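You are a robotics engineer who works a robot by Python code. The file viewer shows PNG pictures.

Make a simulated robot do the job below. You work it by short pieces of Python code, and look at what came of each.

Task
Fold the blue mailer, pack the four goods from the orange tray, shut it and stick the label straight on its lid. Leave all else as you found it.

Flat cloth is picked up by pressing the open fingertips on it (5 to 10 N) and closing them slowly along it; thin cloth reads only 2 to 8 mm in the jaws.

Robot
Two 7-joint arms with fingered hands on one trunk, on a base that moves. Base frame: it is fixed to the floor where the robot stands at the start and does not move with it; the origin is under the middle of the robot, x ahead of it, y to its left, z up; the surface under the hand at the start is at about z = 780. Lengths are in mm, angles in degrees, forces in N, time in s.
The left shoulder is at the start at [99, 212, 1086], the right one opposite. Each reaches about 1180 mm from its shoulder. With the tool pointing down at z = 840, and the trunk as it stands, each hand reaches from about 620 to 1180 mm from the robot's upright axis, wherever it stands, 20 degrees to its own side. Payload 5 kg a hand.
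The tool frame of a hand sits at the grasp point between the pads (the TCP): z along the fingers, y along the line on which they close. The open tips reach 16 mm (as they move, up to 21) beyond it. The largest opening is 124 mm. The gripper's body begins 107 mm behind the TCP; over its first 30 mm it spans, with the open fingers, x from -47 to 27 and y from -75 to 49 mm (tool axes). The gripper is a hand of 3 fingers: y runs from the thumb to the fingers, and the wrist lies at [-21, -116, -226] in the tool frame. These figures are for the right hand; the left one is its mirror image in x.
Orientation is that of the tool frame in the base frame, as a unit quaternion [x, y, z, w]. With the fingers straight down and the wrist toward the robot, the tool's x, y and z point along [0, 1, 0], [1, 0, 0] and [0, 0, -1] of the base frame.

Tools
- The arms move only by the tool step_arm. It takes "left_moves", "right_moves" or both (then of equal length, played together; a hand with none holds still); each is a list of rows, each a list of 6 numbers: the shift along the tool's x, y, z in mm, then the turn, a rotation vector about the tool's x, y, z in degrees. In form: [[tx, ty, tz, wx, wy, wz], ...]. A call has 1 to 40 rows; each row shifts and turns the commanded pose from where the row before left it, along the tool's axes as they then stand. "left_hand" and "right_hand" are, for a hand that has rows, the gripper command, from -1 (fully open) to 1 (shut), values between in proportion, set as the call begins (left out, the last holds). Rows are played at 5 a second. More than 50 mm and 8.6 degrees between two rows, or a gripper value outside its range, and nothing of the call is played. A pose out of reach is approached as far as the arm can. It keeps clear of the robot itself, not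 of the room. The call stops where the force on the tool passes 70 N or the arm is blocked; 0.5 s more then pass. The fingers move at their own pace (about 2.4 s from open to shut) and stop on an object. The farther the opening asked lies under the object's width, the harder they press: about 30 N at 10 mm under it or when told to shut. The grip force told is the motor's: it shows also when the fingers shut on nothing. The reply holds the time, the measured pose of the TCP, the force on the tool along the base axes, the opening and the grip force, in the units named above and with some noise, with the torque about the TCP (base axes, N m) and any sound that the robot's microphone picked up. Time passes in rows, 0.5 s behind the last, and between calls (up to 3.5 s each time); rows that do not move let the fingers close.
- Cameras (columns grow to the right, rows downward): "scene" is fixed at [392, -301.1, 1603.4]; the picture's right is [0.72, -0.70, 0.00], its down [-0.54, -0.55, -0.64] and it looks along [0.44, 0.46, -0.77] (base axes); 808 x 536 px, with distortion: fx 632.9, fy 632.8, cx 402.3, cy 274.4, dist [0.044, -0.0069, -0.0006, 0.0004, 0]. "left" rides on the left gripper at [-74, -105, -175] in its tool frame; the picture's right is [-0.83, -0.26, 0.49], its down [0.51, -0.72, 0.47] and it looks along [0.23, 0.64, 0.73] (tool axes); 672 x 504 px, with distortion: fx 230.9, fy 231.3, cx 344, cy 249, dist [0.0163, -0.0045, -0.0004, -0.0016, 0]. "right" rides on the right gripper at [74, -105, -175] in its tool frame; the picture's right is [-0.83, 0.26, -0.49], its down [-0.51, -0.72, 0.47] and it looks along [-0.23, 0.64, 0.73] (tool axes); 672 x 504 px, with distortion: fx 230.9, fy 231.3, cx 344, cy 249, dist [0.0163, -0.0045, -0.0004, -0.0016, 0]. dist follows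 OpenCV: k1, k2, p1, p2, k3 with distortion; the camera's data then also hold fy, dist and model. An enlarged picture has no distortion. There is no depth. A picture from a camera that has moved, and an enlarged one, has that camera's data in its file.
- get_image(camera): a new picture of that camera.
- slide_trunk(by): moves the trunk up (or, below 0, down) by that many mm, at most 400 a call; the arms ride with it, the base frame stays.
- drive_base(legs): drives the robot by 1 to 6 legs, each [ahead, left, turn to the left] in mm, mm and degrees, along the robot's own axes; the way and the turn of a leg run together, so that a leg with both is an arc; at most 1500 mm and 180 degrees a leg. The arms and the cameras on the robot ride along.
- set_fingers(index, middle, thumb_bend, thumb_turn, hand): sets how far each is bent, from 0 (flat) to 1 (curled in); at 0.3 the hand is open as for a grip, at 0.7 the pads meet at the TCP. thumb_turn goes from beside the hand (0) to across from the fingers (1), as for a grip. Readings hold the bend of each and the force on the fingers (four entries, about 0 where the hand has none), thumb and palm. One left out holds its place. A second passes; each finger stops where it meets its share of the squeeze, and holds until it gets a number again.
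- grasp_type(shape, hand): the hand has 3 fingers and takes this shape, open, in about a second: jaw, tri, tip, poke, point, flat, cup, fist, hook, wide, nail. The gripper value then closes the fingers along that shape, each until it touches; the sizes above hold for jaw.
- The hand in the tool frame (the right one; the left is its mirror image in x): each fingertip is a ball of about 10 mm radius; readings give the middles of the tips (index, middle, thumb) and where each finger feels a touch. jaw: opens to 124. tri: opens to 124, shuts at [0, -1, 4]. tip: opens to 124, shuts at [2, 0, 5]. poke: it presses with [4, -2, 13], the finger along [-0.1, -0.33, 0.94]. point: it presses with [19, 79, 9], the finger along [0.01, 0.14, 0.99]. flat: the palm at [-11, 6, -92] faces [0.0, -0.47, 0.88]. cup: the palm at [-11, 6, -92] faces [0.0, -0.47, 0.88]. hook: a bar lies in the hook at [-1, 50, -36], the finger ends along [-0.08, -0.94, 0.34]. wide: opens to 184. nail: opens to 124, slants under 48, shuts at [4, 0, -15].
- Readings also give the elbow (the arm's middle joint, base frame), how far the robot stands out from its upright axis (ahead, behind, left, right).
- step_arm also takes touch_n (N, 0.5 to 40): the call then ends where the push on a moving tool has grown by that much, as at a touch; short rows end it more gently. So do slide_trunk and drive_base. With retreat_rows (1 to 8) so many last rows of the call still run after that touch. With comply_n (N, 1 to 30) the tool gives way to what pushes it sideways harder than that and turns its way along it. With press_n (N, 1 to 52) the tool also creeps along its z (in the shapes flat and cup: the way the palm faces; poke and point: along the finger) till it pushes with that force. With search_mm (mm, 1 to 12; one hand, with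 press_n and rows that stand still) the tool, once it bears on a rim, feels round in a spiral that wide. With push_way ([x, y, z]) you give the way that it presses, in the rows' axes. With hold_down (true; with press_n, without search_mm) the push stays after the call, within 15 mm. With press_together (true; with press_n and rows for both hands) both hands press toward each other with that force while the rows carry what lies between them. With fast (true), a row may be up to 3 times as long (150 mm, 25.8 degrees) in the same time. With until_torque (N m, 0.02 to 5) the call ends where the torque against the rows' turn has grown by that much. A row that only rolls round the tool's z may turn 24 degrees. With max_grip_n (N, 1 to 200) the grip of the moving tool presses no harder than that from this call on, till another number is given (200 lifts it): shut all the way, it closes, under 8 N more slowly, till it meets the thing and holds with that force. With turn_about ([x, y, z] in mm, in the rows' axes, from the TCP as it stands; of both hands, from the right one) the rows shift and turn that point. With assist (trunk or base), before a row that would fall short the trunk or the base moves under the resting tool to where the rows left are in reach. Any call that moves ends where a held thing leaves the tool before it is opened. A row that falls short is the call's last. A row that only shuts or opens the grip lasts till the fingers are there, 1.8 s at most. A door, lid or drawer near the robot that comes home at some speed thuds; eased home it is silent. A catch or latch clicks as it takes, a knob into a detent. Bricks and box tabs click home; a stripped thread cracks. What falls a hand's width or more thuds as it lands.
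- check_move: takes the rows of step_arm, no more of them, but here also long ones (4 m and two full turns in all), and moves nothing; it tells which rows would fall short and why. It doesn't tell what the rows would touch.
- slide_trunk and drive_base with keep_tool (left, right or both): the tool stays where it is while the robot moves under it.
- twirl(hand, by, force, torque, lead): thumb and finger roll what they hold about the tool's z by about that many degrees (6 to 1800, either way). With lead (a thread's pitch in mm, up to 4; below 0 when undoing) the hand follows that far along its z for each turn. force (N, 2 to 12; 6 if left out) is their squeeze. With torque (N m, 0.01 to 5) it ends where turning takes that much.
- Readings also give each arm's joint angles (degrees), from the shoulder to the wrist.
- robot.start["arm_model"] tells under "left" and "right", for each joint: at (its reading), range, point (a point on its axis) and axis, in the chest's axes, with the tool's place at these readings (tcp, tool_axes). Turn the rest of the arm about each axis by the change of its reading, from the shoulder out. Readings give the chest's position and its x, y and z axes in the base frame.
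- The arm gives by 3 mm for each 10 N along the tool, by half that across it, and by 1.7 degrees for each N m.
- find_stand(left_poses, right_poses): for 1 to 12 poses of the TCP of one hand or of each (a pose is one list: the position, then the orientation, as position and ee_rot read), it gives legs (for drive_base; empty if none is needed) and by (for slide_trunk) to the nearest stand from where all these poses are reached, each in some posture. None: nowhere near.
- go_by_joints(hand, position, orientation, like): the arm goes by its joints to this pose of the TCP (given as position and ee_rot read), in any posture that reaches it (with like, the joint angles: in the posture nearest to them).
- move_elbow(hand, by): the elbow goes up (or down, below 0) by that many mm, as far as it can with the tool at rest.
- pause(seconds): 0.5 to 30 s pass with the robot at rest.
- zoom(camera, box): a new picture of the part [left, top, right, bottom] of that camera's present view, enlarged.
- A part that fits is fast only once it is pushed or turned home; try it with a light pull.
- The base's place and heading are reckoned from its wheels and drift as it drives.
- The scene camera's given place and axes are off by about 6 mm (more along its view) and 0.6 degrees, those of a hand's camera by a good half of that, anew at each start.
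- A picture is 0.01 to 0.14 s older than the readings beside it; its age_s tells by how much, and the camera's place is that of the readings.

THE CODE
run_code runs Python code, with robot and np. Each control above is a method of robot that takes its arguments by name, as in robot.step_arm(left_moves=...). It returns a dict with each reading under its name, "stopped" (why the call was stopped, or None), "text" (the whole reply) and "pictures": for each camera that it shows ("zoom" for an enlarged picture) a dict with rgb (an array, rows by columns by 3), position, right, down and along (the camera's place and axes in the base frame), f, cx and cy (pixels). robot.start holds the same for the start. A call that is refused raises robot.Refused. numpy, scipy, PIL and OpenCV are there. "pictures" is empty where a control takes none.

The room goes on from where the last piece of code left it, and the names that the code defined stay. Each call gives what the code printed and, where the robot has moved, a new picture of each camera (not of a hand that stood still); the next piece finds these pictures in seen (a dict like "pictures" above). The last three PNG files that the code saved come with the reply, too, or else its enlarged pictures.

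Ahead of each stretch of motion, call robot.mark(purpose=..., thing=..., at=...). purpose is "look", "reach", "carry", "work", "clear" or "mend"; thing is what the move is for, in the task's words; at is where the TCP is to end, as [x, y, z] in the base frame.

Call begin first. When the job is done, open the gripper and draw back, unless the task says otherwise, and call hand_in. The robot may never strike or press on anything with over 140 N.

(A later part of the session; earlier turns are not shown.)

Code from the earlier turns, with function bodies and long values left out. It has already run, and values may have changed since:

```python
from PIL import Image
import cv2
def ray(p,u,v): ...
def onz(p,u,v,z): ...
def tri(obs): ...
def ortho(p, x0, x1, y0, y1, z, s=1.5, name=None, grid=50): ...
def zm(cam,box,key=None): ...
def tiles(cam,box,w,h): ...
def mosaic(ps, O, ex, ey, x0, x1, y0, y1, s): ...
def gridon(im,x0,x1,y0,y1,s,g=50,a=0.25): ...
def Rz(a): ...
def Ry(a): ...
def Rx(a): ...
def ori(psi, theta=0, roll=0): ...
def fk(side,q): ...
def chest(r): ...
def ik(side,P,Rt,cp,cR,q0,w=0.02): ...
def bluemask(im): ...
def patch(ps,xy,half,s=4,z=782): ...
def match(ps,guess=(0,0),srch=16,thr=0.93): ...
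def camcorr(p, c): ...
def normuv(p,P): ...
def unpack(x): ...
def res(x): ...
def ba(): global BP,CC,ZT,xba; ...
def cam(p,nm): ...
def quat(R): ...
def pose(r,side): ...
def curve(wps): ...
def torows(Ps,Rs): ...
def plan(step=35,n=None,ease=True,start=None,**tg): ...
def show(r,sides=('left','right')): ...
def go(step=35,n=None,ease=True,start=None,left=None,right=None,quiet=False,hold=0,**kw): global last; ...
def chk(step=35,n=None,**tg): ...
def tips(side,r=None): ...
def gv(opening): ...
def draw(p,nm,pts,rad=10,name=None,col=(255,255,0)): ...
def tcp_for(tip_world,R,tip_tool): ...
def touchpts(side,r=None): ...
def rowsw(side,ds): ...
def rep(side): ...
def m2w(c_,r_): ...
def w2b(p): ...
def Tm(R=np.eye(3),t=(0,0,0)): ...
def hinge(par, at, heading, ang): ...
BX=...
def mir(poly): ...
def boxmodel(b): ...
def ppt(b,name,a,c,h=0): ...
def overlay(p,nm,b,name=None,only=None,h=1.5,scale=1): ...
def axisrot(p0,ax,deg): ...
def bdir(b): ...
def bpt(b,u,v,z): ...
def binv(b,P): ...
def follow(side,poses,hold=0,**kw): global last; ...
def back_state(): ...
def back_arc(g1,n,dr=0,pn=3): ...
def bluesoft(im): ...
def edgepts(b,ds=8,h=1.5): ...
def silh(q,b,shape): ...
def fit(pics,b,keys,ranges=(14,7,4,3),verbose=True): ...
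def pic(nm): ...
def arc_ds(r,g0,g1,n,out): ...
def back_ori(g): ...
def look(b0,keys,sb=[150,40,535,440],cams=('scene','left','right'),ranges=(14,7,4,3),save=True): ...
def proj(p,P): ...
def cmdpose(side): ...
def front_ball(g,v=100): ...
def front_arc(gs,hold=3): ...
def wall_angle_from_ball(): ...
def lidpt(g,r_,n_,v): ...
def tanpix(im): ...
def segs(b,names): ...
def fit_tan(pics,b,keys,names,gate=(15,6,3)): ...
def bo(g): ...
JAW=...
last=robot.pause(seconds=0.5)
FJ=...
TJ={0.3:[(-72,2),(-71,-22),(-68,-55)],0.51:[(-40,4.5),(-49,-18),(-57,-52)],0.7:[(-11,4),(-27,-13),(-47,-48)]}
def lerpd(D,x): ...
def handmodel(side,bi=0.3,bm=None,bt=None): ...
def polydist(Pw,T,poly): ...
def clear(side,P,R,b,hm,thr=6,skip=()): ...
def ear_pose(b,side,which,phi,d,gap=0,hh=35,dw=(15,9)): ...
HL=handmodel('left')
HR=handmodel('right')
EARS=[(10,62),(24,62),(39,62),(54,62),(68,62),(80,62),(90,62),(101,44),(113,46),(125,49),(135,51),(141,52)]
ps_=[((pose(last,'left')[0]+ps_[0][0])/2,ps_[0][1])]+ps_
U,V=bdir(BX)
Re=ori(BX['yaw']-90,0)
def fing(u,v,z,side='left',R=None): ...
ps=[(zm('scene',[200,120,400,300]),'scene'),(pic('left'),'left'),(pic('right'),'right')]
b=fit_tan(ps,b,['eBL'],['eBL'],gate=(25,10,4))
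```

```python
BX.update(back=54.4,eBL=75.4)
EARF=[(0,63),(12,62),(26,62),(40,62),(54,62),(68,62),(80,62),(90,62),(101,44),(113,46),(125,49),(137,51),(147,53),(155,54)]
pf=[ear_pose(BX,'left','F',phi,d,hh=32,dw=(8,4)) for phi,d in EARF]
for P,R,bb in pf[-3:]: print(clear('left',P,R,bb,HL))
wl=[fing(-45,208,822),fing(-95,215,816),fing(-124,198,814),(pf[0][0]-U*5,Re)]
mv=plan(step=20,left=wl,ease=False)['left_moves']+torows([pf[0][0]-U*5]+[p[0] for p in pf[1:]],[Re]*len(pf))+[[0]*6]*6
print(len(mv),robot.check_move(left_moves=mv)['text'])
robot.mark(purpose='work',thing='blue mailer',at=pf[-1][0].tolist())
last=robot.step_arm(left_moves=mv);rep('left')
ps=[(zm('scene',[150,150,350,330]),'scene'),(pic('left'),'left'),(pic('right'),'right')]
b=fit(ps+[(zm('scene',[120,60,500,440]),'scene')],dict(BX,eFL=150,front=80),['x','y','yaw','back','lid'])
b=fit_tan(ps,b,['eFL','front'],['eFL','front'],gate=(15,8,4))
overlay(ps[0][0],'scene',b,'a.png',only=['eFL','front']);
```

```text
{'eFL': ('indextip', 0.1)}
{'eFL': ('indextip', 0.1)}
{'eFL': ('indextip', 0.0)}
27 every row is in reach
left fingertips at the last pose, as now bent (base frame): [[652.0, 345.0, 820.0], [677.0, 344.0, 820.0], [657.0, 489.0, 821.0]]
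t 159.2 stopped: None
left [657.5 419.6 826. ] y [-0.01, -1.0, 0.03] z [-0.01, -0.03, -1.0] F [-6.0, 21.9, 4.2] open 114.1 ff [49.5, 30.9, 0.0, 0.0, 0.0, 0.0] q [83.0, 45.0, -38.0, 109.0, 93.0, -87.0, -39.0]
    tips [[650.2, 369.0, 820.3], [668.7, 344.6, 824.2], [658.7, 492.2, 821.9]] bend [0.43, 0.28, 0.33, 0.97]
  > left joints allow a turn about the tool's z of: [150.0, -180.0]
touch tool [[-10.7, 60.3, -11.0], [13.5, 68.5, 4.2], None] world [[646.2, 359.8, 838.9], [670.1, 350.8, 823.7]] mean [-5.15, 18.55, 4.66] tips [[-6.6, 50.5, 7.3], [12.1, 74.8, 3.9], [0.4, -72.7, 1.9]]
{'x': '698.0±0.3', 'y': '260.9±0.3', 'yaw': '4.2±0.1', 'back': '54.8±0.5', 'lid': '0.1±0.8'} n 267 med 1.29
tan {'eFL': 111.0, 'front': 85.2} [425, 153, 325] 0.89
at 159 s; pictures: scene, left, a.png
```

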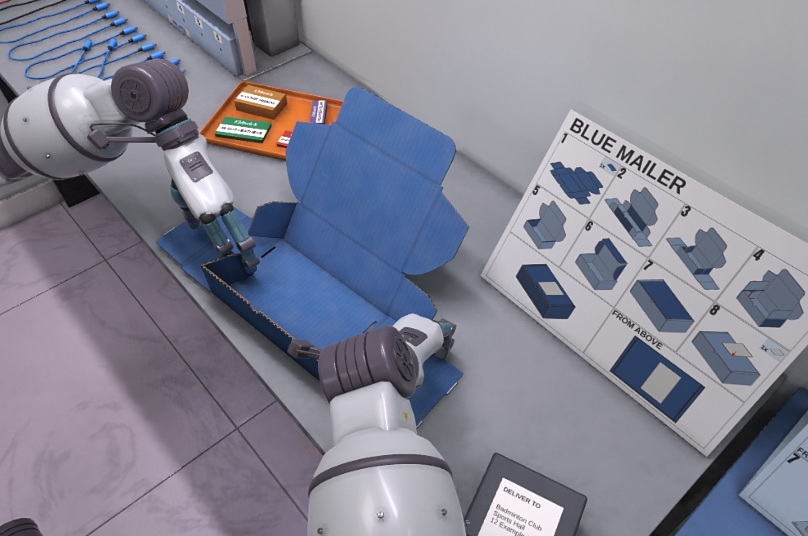

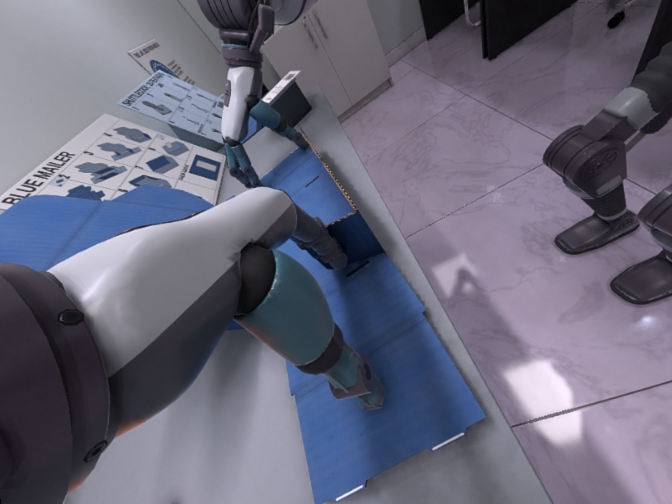

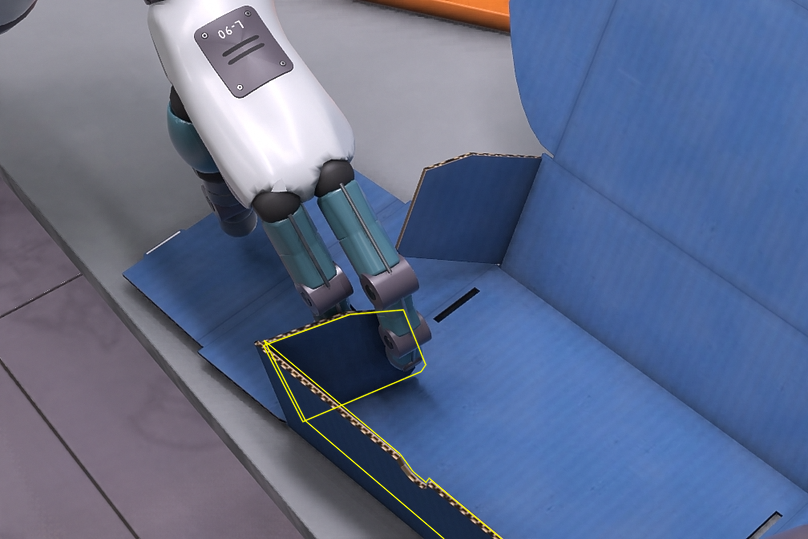

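```python
robot.mark(purpose='mend',thing='blue mailer',at=(pose(last,'left')[0]+V*22+U*6).tolist())
last=robot.step_arm(left_moves=rowsw('left',[V*8+U*2,V*8+U*2,V*8+U*2,[0,0,0],[0,0,0]]));rep('left')
ps=[(zm('scene',[150,150,350,330]),'scene'),(pic('left'),'left'),(pic('right'),'right')]
b=fit(ps+[(zm('scene',[120,60,500,440]),'scene')],dict(b,x=694,yaw=4.5),['x','y','yaw','back','lid'])
b=fit_tan(ps,dict(b,eFL=95),['eFL','front'],['eFL','front'],gate=(15,8,4))
overlay(ps[0][0],'scene',b,'a.png',only=['eFL','front','base']);print([binv(b,t) for t in tips('left')])
Image.fromarray(zm('left',[290,190,402,290])['rgb']).save('b.png')
```

```text
t 160.8 stopped: None
left [663.6 439.7 824.7] y [0.03, -1.0, 0.0] z [-0.0, -0.0, -1.0] F [-0.7, -0.7, 0.6] open 116.1 ff [0.3, 0.1, 0.0, 0.0, 0.1, 0.0] q [83.0, 46.0, -37.0, 109.0, 92.0, -87.0, -39.0]
    tips [[655.7, 371.8, 820.5], [682.1, 369.0, 820.2], [661.8, 512.4, 822.7]] bend [0.33, 0.3, 0.29, 0.97]
  > left joints allow a turn about the tool's z of: [150.0, -180.0]
touch tool None world [] mean [0.27, 0.72, 0.29] tips [[-9.9, 67.6, 4.4], [16.4, 71.2, 4.6], [0.4, -72.7, 1.9]]
{'x': '687.7±0.2', 'y': '256.0±0.2', 'yaw': '6.9±0.0', 'back': '53.6±0.3', 'lid': '0.8±0.4'} n 461 med 0.7
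tan {'eFL': 103.6, 'front': 78.5} [439, 77, 325] 0.53
[array([-17.8, 118.8, 820.5]), array([  8. , 112.9, 820.2]), array([  5.1, 257.6, 822.7])]
at 162 s; pictures: scene, left, a.png, b.png
```

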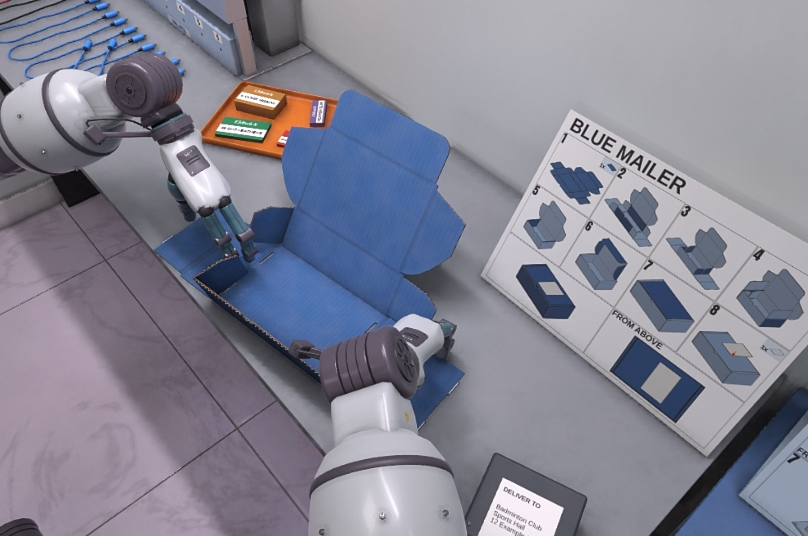

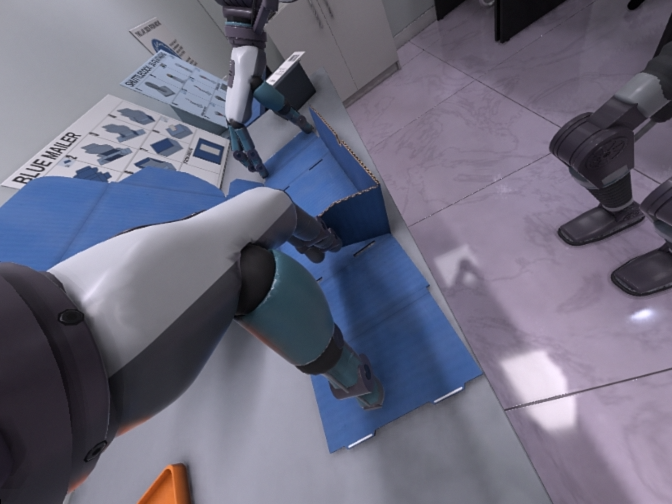

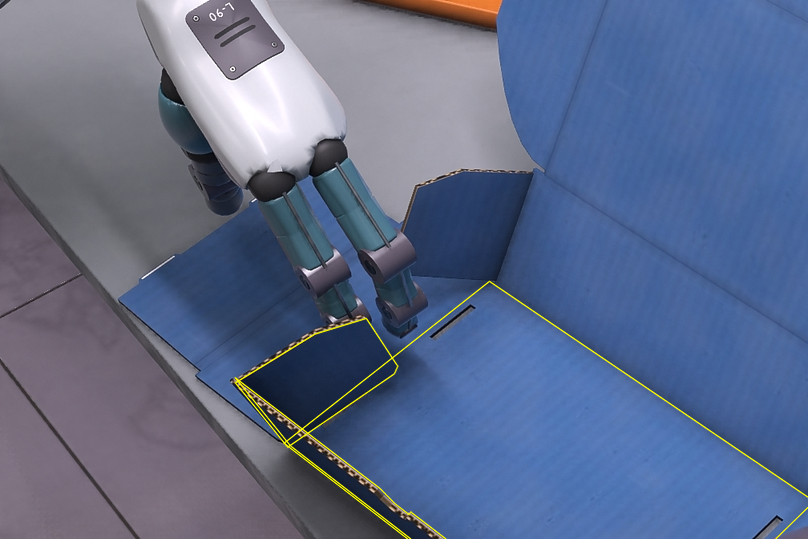

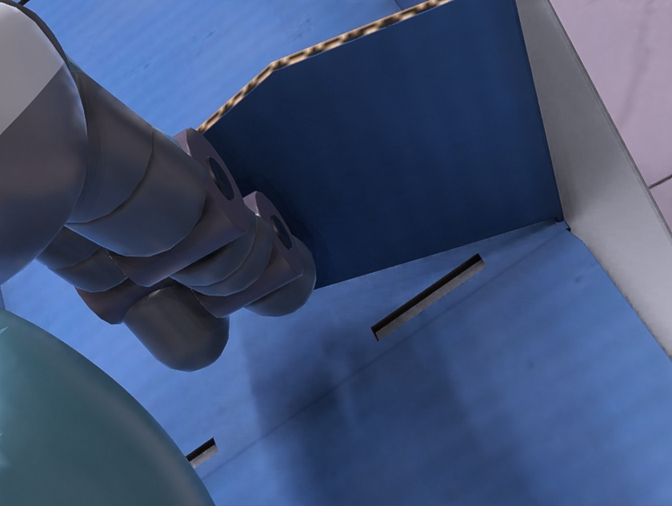

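```python
BX.update({k:b[k] for k in ('x','y','yaw','back')});BX.update(front=80,eFL=103);U,V=bdir(BX)
Rh=ori(BX['yaw']+84,0);Ph=bpt(BX,5,-90,803)
Pr,Rr=pose(last,'right');print(binv(BX,Pr))
wr=[(Pr+[-3,6,18],ori(24,0)),(bpt(BX,5,-180,815),ori(60,0)),(Ph+[0,-8,6],ori(BX['yaw']+80,0)),(Ph,Rh)]
f,L=curve([(Pr,Rr)]+wr)
for P,R in zip(*f(np.linspace(0.1,1,8))): print(clear('right',P,R,BX,HR),end=' ')
robot.mark(purpose='reach',thing='blue mailer',at=Ph.tolist())
go(right=wr,start={'right':cmdpose('right')},right_hand=-1,step=28)
go(right=[(bpt(BX,5,-90,798.5),Rh)],n=2,quiet=True)
robot.mark(purpose='work',thing='blue mailer',at=bpt(BX,5,-90,796).tolist())
last=robot.step_arm(right_moves=[[0,0,3,0,0,0],[0,0,3,0,0,0]]+[[0]*6]*3,press_n=24,hold_down=True);rep('right')
ps=[(zm('scene',[150,150,350,330]),'scene'),(pic('left'),'left'),(pic('right'),'right')]
b=fit(ps+[(zm('scene',[120,60,500,440]),'scene')],BX,['x','y','yaw','back','lid'])
b=fit_tan(ps,b,['eFL','front'],['eFL','front'],gate=(15,8,4));print([binv(b,t) for t in tips('left')])
```

```text
[   0.6 -228.6  795.9]
{} {} {} {} {} {} {} {'base': ('indextip', 5.4)} t 165.1 stopped: None
right [705.1 166.9 805.7] y [-0.01, 1.0, 0.01] z [-0.03, 0.01, -1.0] F [-0.2, 0.6, -0.7] open 117.6 ff [0.0, 0.0, 0.1, 0.0, 0.0, 0.0] q [102.0, 46.0, -64.0, 102.0, 101.0, -73.0, -42.0]
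    tips [[695.6, 237.0, 802.0], [718.6, 239.3, 800.9], [705.9, 95.0, 802.4]] bend [0.3, 0.3, 0.34, 0.97]
  > right joints allow a turn about the tool's z of: [190.0, -140.0]
t 167.4 stopped: None
right [701.9 168.4 796.6] y [-0.02, 1.0, 0.03] z [0.01, 0.03, -1.0] F [-1.4, -5.3, 23.9] open 121.5 ff [0.0, 19.9, 0.0, 0.1, 4.1, 0.0] q [101.0, 47.0, -65.0, 103.0, 100.0, -70.0, -43.0]
    tips [[692.3, 238.6, 793.9], [716.0, 240.2, 793.6], [703.5, 95.1, 793.0]] bend [0.3, 0.31, 0.31, 0.97]
  > right joints allow a turn about the tool's z of: [190.0, -150.0]
touch tool [None, [-10.1, 73.8, 15.7], [0.4, -73.0, 11.5]] world [[711.0, 242.8, 783.2], [702.8, 95.8, 782.9]] mean [-1.09, -3.62, 23.11] tips [[8.5, 70.2, 4.7], [-15.2, 71.4, 5.3], [-0.4, -73.4, 1.4]]
{'x': '687.6±0.1', 'y': '249.2±0.2', 'yaw': '8.7±0.0', 'back': '53.6±0.3', 'lid': '1.0±0.5'} n 535 med 0.77
tan {'eFL': 95.9, 'front': 78.5} [448, 45, 252] 0.7
[array([-12.6, 123.6, 819.4]), array([ 12.8, 119.9, 818.9]), array([ 14.5, 264.7, 821.4])]
at 167 s; pictures: scene, right, 405_zoom.png, 408_zoom.png
```

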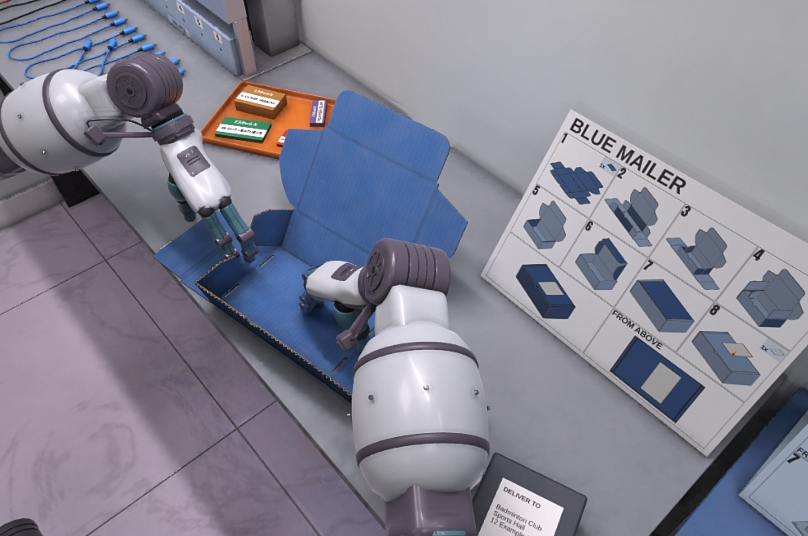

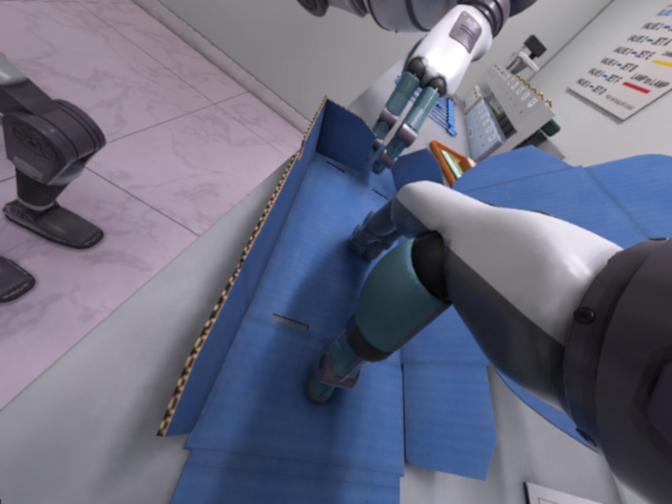

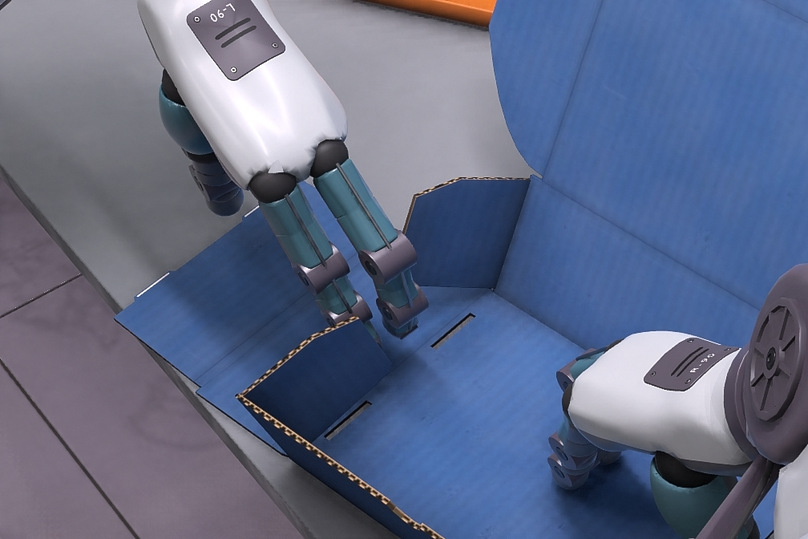

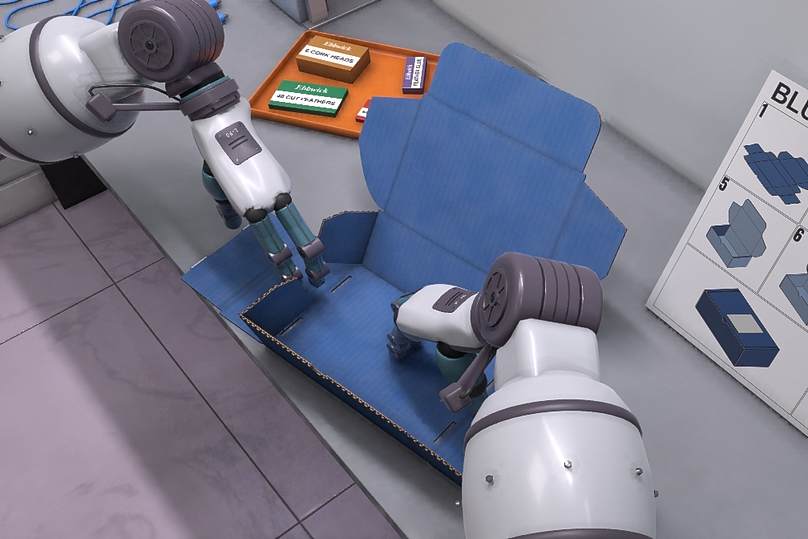

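```python
BX.update({k:b[k] for k in ('x','y','yaw','back')});BX.update(front=78.5,eFL=96);U,V=bdir(BX)
Re=ori(BX['yaw']-90,0)
pf=[fing(-24,130,819),fing(-40,131,818)]+[ear_pose(BX,'left','F',phi,d,hh=30,dw=(8,3))[:2] for phi,d in [(101,42),(113,43),(125,45),(137,47),(147,49),(154,50)]]
print([binv(BX,p[0]+Re@JAW['left'][0]) for p in pf])
robot.mark(purpose='work',thing='blue mailer',at=pf[-1][0].tolist())
follow('left',pf,hold=4,touch_n=5);rep('left')
ps=[(zm('scene',[150,150,350,330]),'scene'),(pic('left'),'left'),(pic('right'),'right')]
b=fit(ps+[(zm('scene',[120,60,500,440]),'scene')],dict(BX,eFL=150),['x','y','yaw','back','lid'])
b=fit_tan(ps,b,['eFL','front'],['eFL','front'],gate=(15,8,4));overlay(ps[0][0],'scene',b,'a.png',only=['eFL','front']);
```

```text
[array([-24., 130., 819.]), array([-40., 131., 818.]), array([-40.8, 124.1, 820.1]), array([-40.7, 114.6, 820.7]), array([-41.8, 104.4, 821.1]), array([-45.2,  94.3, 820.7]), array([-49.5,  86. , 819.9]), array([-53.6,  80.9, 818.9])]
t 172.8 stopped: None
left [620.3 393.2 824.8] y [0.15, -0.99, 0.0] z [0.0, 0.0, -1.0] F [-0.3, 1.1, -0.6] open 119.4 ff [0.4, 0.0, 0.1, 0.0, 0.1, 0.0] q [82.0, 46.0, -39.0, 119.0, 86.0, -83.0, -24.0]
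    tips [[622.3, 318.3, 821.9], [647.4, 324.2, 819.9], [609.8, 465.1, 822.9]] bend [0.29, 0.3, 0.33, 0.97]
  > left joints allow a turn about the tool's z of: [170.0, -160.0]
touch tool [[-15.3, 81.8, 8.9], None, None] world [[617.4, 310.0, 815.9]] mean [0.62, 0.32, 0.04] tips [[-9.2, 74.4, 2.9], [16.5, 72.3, 4.9], [0.4, -72.7, 1.9]]
{'x': '691.3±0.2', 'y': '248.6±0.3', 'yaw': '9.2±0.1', 'back': '57.1±0.4', 'lid': '-3.6±0.5'} n 448 med 0.89
tan {'eFL': 154.6, 'front': 69.7} [434, 166, 274] 0.92
at 173 s; pictures: scene, right, left, a.png
```

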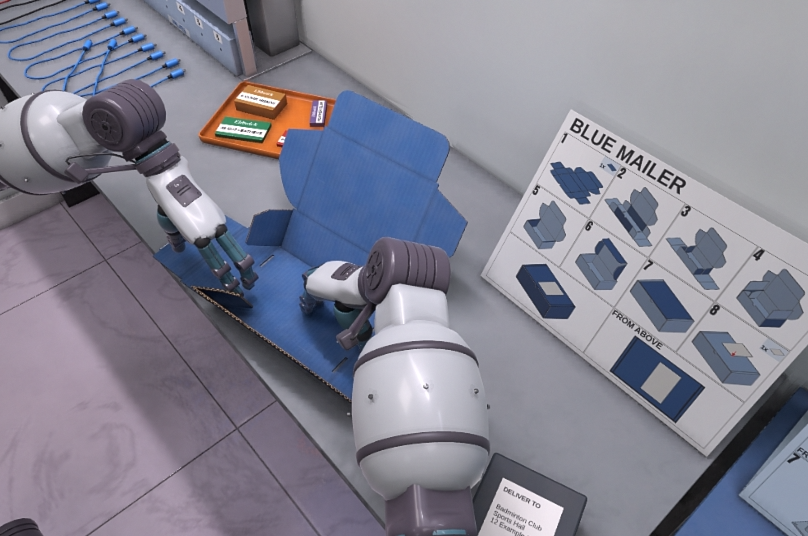

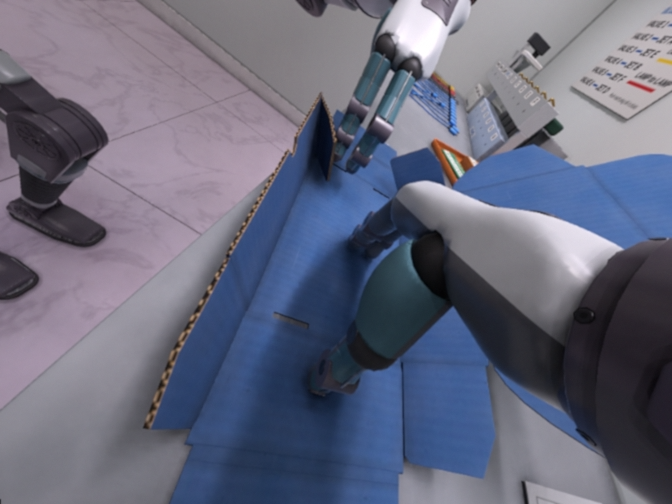

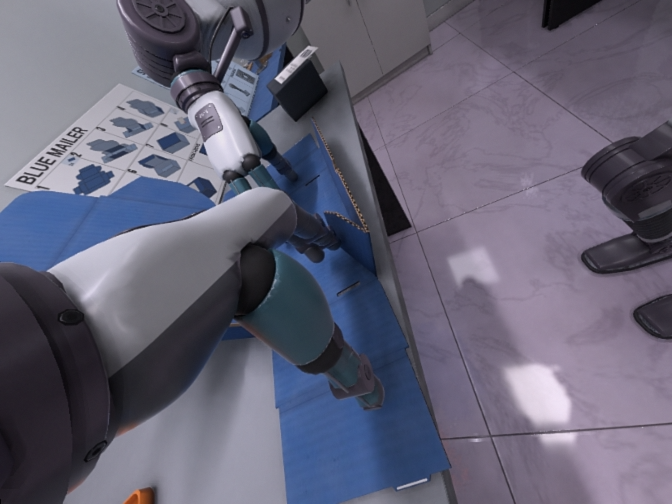

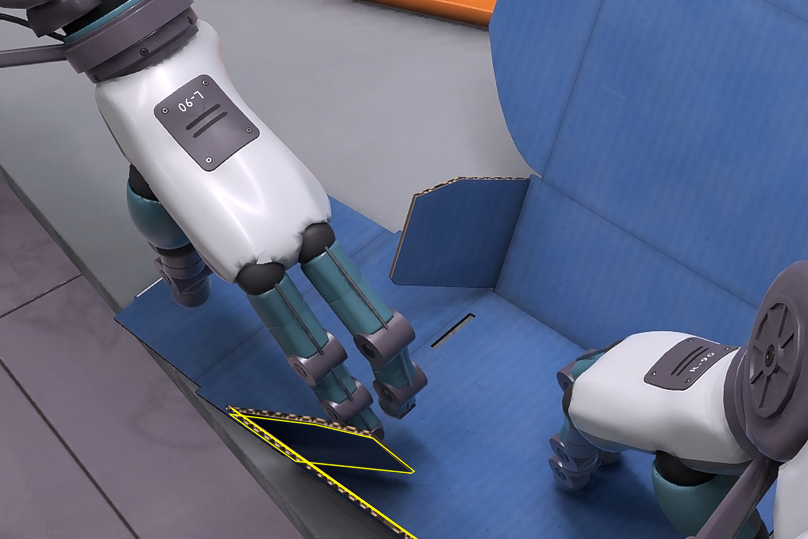

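```python
robot.mark(purpose='clear',thing='blue mailer',at=fing(-25,190,828)[0].tolist())
go(left=[fing(-38,100,822),fing(-27,135,825),fing(-25,190,828)],step=20,quiet=True)
P,R=pose(last,'right')
robot.mark(purpose='work',thing='blue mailer',at=P.tolist())
Rl=ori(13.5-90,15);Pl=tcp_for(bpt(dict(BX,yaw=13.5,x=682),-58,312,815),Rl,JAW['left'][1])
mv=plan(n=8,left=[(Pl,Rl)]);rv=R.T@np.array([0,0,5.5/8])
last=robot.step_arm(left_moves=mv['left_moves'],right_moves=[[0,0,0]+rv.tolist()]*8)
last=robot.step_arm(right_moves=[[0]*6]*2,press_n=24,hold_down=True);show(last)
ps=[(zm('scene',[120,150,350,340]),'scene'),(pic('left'),'left'),(pic('right'),'right')]
b=fit(ps+[(zm('scene',[120,60,500,440]),'scene')],dict(BX,yaw=13,x=682,eFL=78),['x','y','yaw','back','lid'])
b=fit_tan(ps,b,['eFL','front','eBL'],['eFL','front','eBL'],gate=(15,8,4));overlay(ps[0][0],'scene',b,'a.png');overlay(ps[1][0],'left',b,'b.png',scale=1.5);
def edge_x(y): return 568+(y-150)*0.04
c=ppt(b,'iL',73.7,70.7);print(c,edge_x(c[1])-c[0])
```

```text
t 177.4 stopped: None
left [521.5 601.8 801.7] y [0.23, -0.94, 0.25] z [0.06, -0.25, -0.97] F [-0.4, -0.2, 0.2] open 123.5 ff [0.1, 0.0, 0.0, 0.0, 0.0, 0.0] q [38.0, 97.0, -20.0, 122.0, 139.0, -44.0, -75.0]
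    tips [[529.2, 532.3, 815.9], [554.2, 536.5, 815.2], [505.5, 669.8, 781.4]] bend [0.3, 0.3, 0.3, 0.97]
right [703.9 166.1 796.3] y [-0.09, 1.0, 0.02] z [0.0, 0.02, -1.0] F [3.2, -3.5, 23.9] open 111.2 ff [0.0, 16.9, 0.0, 0.0, 6.9, 0.0] q [101.0, 46.0, -64.0, 101.0, 102.0, -72.0, -47.0]
    tips [[689.4, 235.4, 793.2], [712.5, 240.2, 792.9], [710.0, 97.5, 793.8]] bend [0.3, 0.29, 0.38, 0.97]
  > right joints allow a turn about the tool's z of: [190.0, -140.0]
{'x': '691.3±0.1', 'y': '250.0±0.2', 'yaw': '9.4±0.0', 'back': '55.8±0.3', 'lid': '-1.9±0.4'} n 581 med 0.9
tan {'eFL': 83.1, 'front': 69.2, 'eBL': 74.9} [498, 0, 246] 0.76
[576.  514.4 781.5] 6.60148629314665
at 178 s; pictures: scene, right, left, a.png, b.png
```

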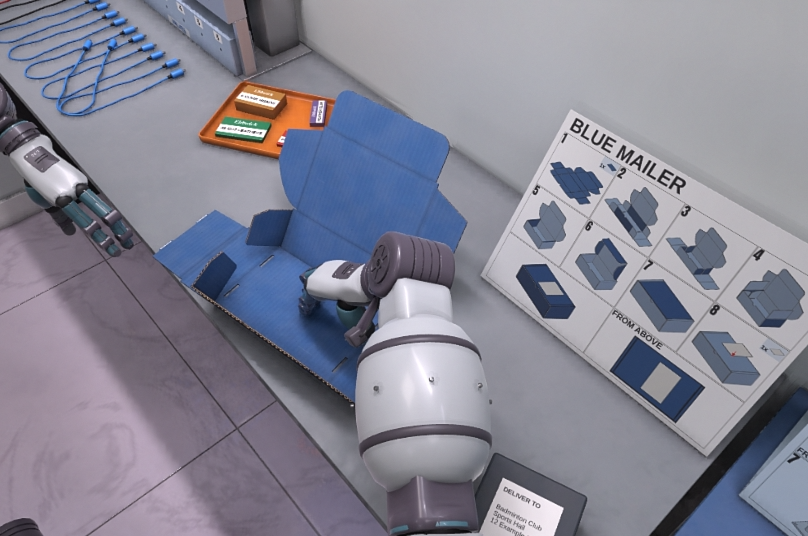

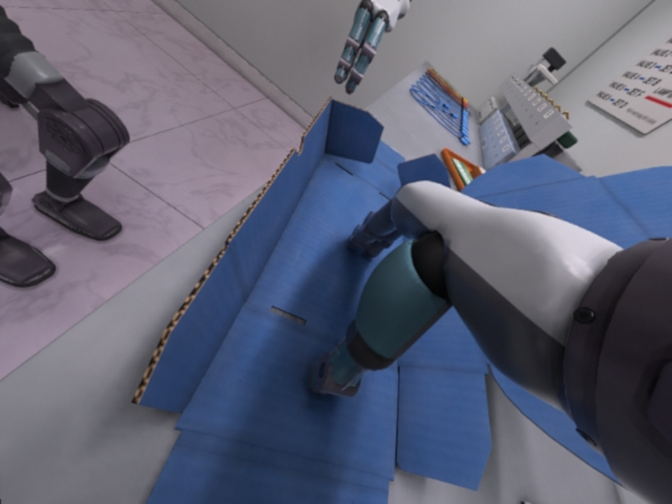

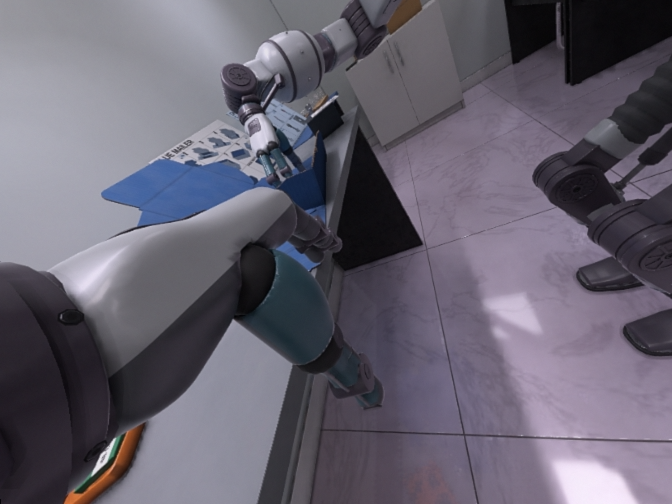

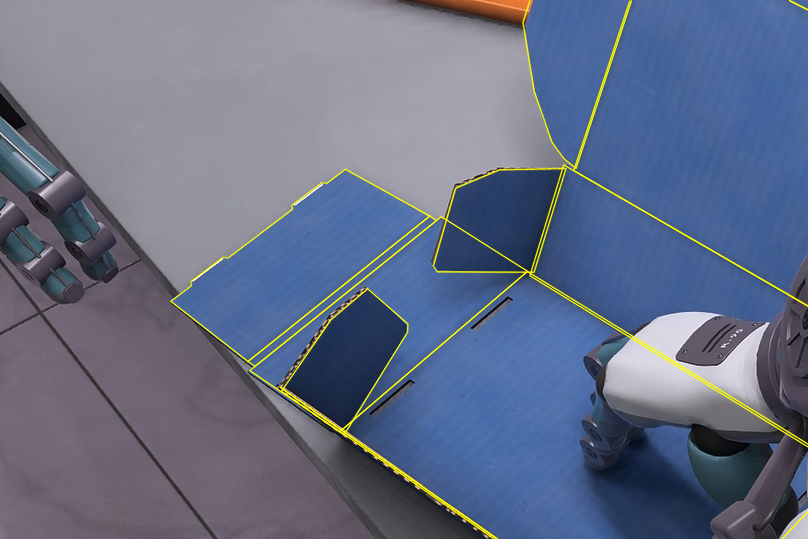

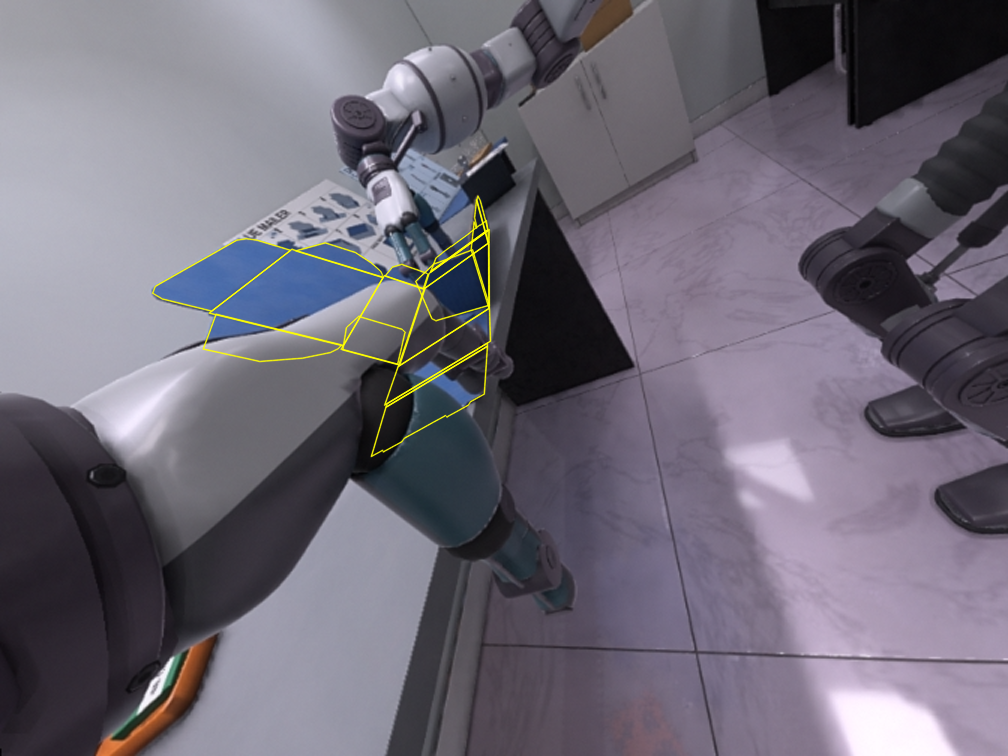

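```python
BX.update({k:b[k] for k in ('x','y','yaw','back','lid','front','eFL','eBL')})
P,R=pose(last,'right');rv=R.T@np.array([0,0,4.5/6]);d=R.T@np.array([-10/6,0,0])
robot.mark(purpose='work',thing='blue mailer',at=(P+[-10,0,0]).tolist())
last=robot.step_arm(right_moves=[d.tolist()+rv.tolist()]*6+[[0]*6]*2,press_n=22,hold_down=True);rep('right')
def look2(b0,keys=('x','y','yaw','back','lid'),tk=None,tn=None,box=[120,150,350,340],gate=(12,6,3),only=None,cams=('left','right')):
    ps=[(zm('scene',box),'scene')]+[(pic(c),c) for c in cams]
    b=fit(ps+[(zm('scene',[120,60,500,440]),'scene')],b0,list(keys)) if keys else dict(b0)
    if tk: b=fit_tan(ps,b,list(tk),list(tn or tk),gate=gate)
    for (p,nm),fn in zip(ps,('a.png','b.png','c.png')): overlay(p,nm,b,fn,only=only,scale=1 if nm=='scene' else 1.3)
    return b
b=look2(dict(BX,yaw=12,x=682),cams=('right',))
c=ppt(b,'iL',73.7,70.7);print(c,edge_x(c[1])-c[0])
```

```text
t 179.7 stopped: None
right [694.7 166.9 796.8] y [-0.18, 0.98, 0.03] z [0.01, 0.03, -1.0] F [8.1, 2.3, 22.5] open 113.3 ff [0.1, 15.8, 0.0, 0.1, 6.2, 0.0] q [101.0, 46.0, -64.0, 101.0, 104.0, -75.0, -52.0]
    tips [[673.9, 234.6, 793.8], [697.1, 239.9, 794.4], [708.4, 98.2, 792.6]] bend [0.3, 0.3, 0.38, 0.98]
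  > right joints allow a turn about the tool's z of: [190.0, -140.0]
touch tool [None, [-11.5, 73.6, 14.4], [3.1, -77.8, 12.3]] world [[693.0, 241.7, 784.4], [705.5, 90.1, 782.5]] mean [7.28, 0.56, 21.82] tips [[8.5, 70.2, 4.7], [-15.3, 71.3, 4.4], [-1.3, -70.1, 2.4]]
{'x': '692.0±0.1', 'y': '250.2±0.3', 'yaw': '8.6±0.1', 'back': '60.4±0.4', 'lid': '-7.6±0.6'} n 474 med 0.58
[580.3 516.2 781.5] 2.3039313678852977
at 180 s; pictures: scene, right, a.png, b.png
```

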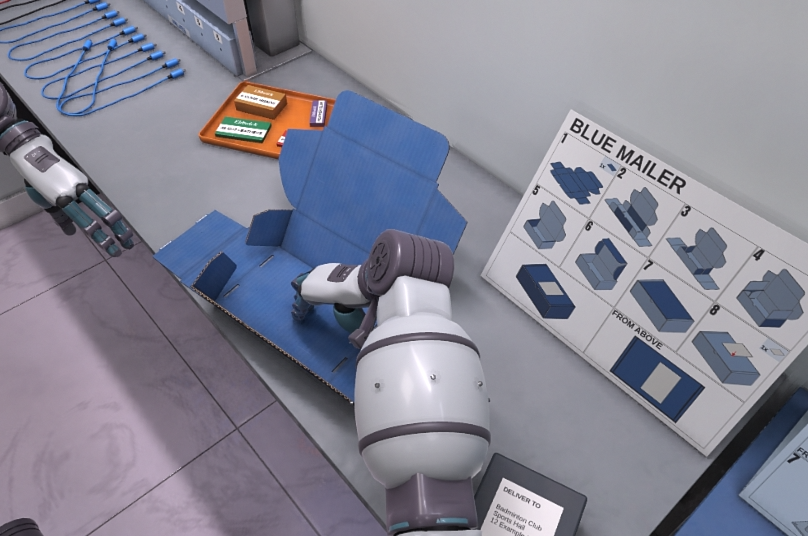

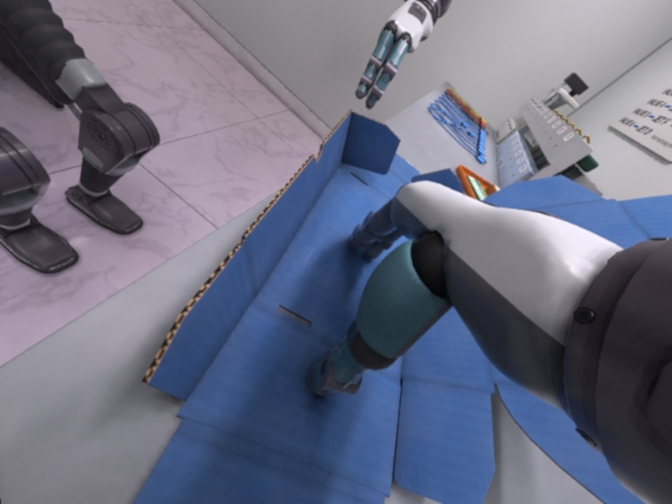

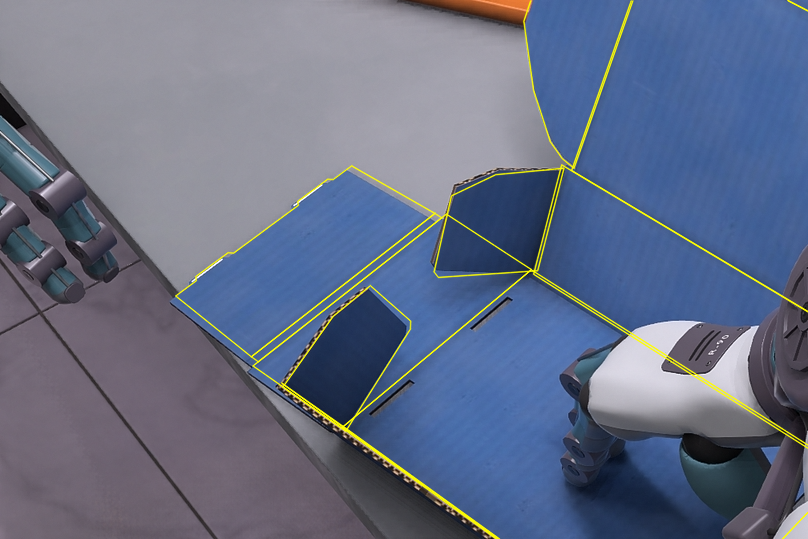

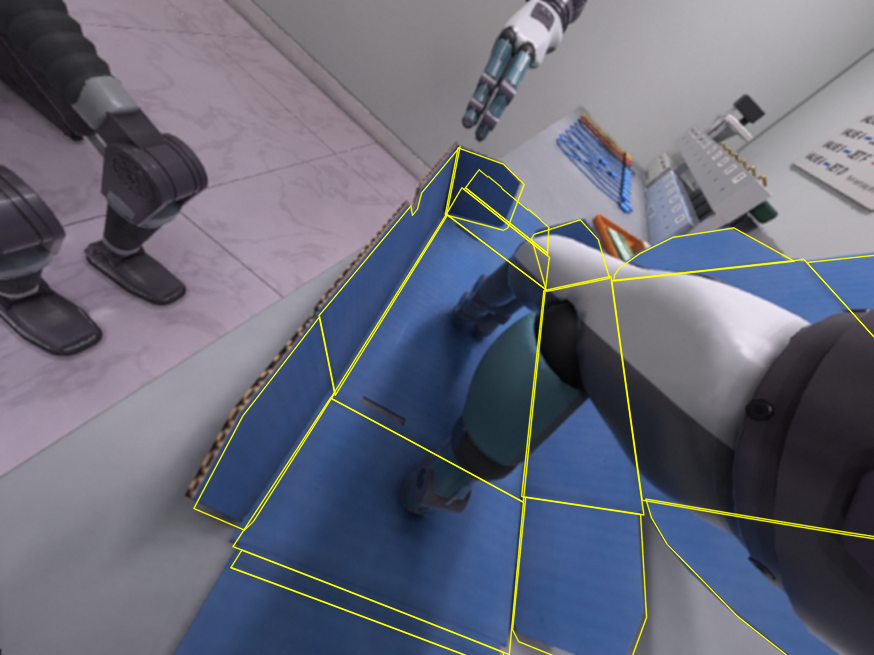

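```python
BX.update(x=690,y=249.6,yaw=9.2,back=55,lid=-1,front=70);U,V=bdir(BX)
Rh=ori(BX['yaw']+88,0)
def rf(u,v,z): return tcp_for(bpt(BX,u,v,z),Rh,JAW['right'][0]),Rh
st={'right':cmdpose('right')};Pr,Rr=pose(last,'right')
robot.mark(purpose='work',thing='blue mailer',at=rf(-88,-10,798)[0].tolist())
go(right=[(Pr+[0,0,5],Rr),rf(-50,-10,799)],start=st,step=12,quiet=True);print(binv(BX,tips('right')[0]))
go(right=[rf(-88,-10,798)],step=8,quiet=True);print(binv(BX,tips('right')[0]),last['right_finger forces'])
b=look2(dict(BX,x=672),cams=('left','right'))
c=ppt(b,'iL',73.7,70.7);print(c,edge_x(c[1])-c[0])
```

```text
[-49.2 -10.6 796.1]
[-87.3  -9.8 799.5] [0.2, 0.0, 0.0, 0.0, 0.0, 0.0]
{'x': '677.6±0.1', 'y': '248.3±0.2', 'yaw': '8.4±0.0', 'back': '56.4±0.4', 'lid': '-2.7±0.5'} n 761 med 1.04
[567.  514.7 781.5] 15.575462979011036
at 185 s; pictures: scene, right, a.png, b.png, c.png
```

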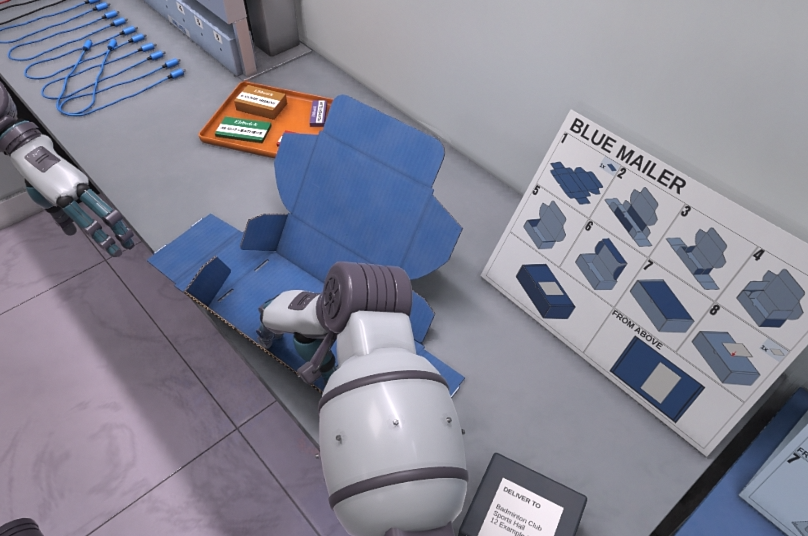

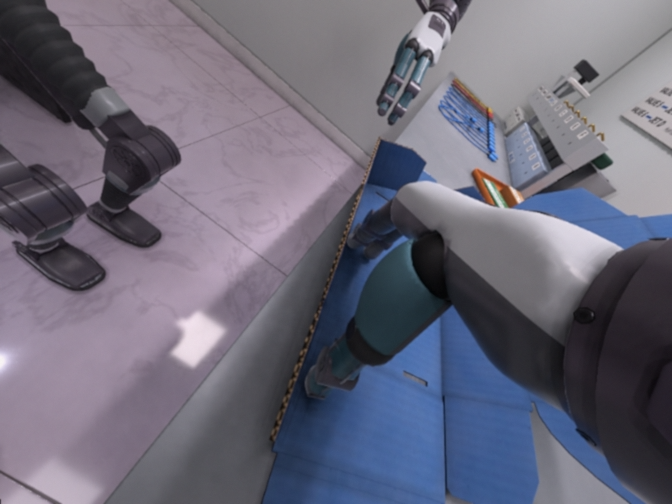

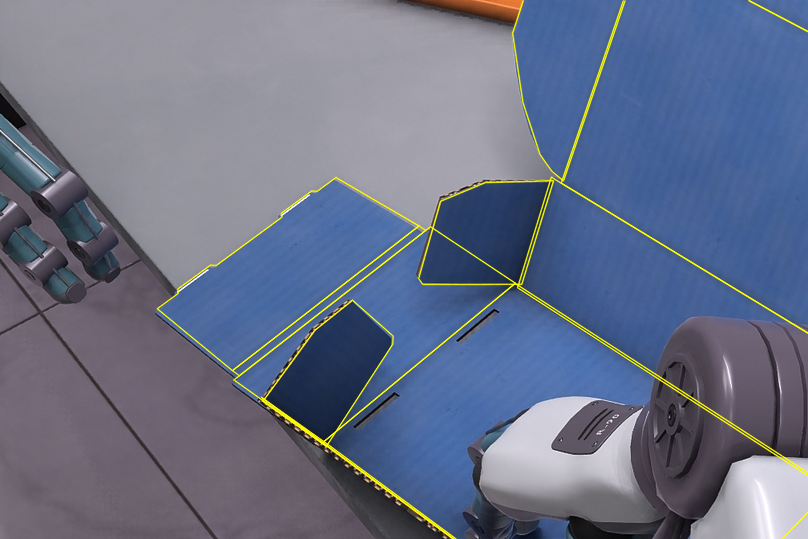

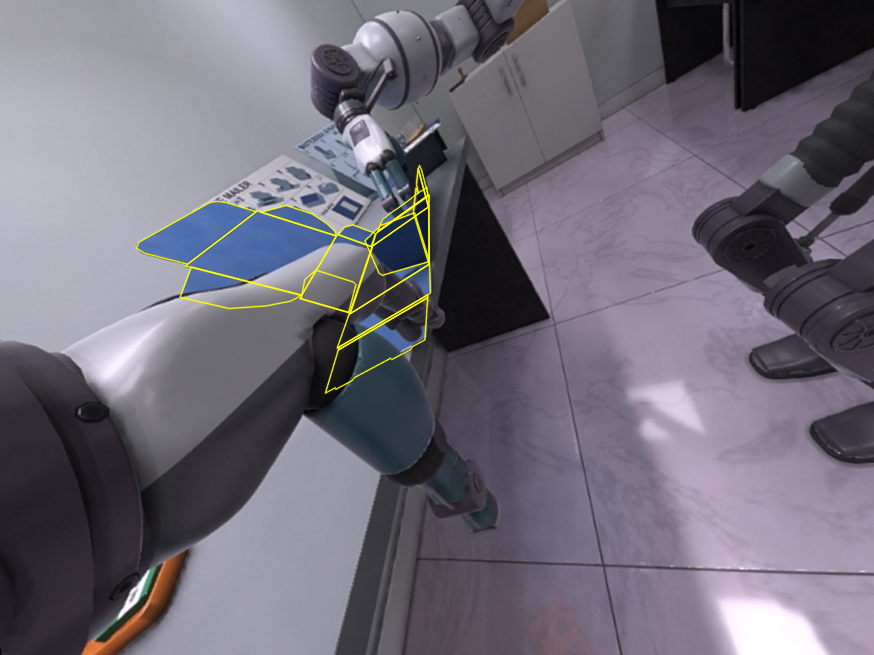

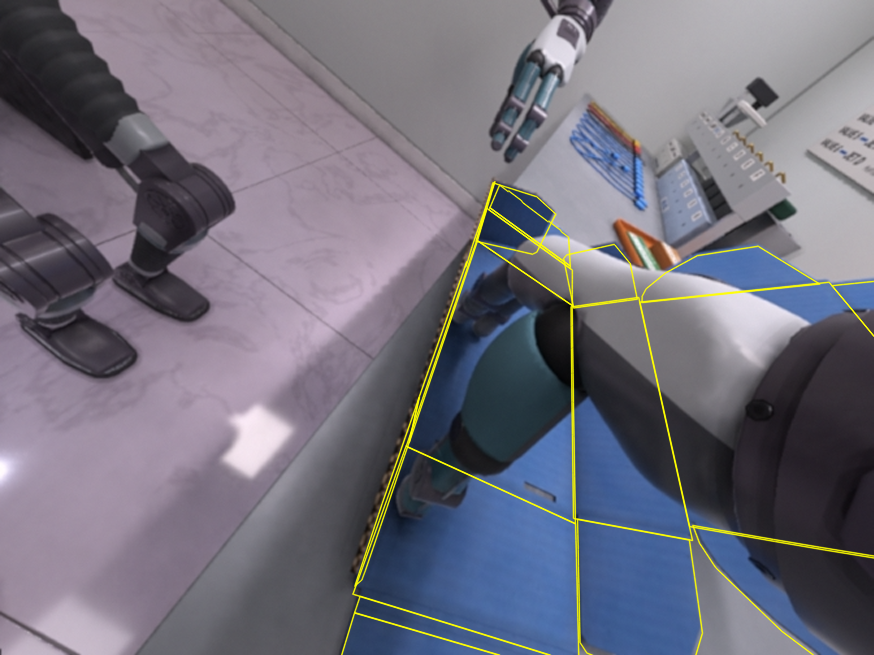

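```python
b=look2(dict(b,front=66),keys=None,tk=['front','eFL'],tn=['front','eFL','eFR'],box=[130,190,350,380])
BX.update(x=677.2,y=248.3,yaw=8.7,back=55,lid=-1,front=b['front'],eFL=b['eFL']);U,V=bdir(BX)
Rh=ori(BX['yaw']+88,0);Re=ori(BX['yaw']-90,0)
def lf(u,v,z,k=1,R=None):
    R=Re if R is None else R;return tcp_for(bpt(BX,u,v,z),R,JAW['left'][k]),R
robot.mark(purpose='reach',thing='blue mailer',at=lf(-132,90,828)[0].tolist())
wl=[lf(-135,200,835),lf(-134,90,828)]
chk(left=wl+[lf(-89,90,828),lf(-92,85,880),lf(10,35,885),lf(10,30,797)])
go(right=[rf(-25,-14,794)],left=wl,step=28,quiet=True)
robot.mark(purpose='work',thing='blue mailer',at=lf(-89,90,828)[0].tolist())
last=robot.step_arm(right_moves=[[0,0,2,0,0,0],[0,0,2,0,0,0]]+[[0]*6]*2,press_n=18,hold_down=True)
go(left=[lf(-88,90,828)],step=9,hold=2);print(last['left_mean force'])
b=look2(dict(BX,front=90),tk=['front','eFL'],tn=['front','eFL','eFR'],box=[130,190,350,380])
```

```text
tan {'front': 69.9, 'eFL': 83.7} [435, 8, 459] 0.55
every row is in reach
left fingertips at the last pose, as now bent (base frame): [[657.0, 278.0, 799.0], [682.0, 280.0, 798.0], [644.0, 421.0, 801.0]]
t 194.0 stopped: None
left [550.8 391.5 832.8] y [0.14, -0.99, -0.0] z [-0.0, -0.0, -1.0] F [0.4, 0.4, 0.4] open 123.6 ff [0.1, 0.7, 0.0, 0.0, 0.0, 0.0] q [-11.0, 131.0, 33.0, 129.0, 127.0, -24.0, -39.0]
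    tips [[552.1, 320.3, 828.9], [576.0, 322.0, 827.3], [540.9, 463.5, 830.9]] bend [0.3, 0.3, 0.3, 0.97]
  > left joints allow a turn about the tool's z of: [150.0, -10.0]
[-0.44, -0.17, 0.23]
{'x': '674.3±0.1', 'y': '248.2±0.2', 'yaw': '8.4±0.0', 'back': '54.5±0.4', 'lid': '-1.3±0.6'} n 572 med 0.81
tan {'front': 91.6, 'eFL': 82.9} [452, 4, 477] 0.71
at 194 s; pictures: scene, right, left, a.png, b.png, c.png
```

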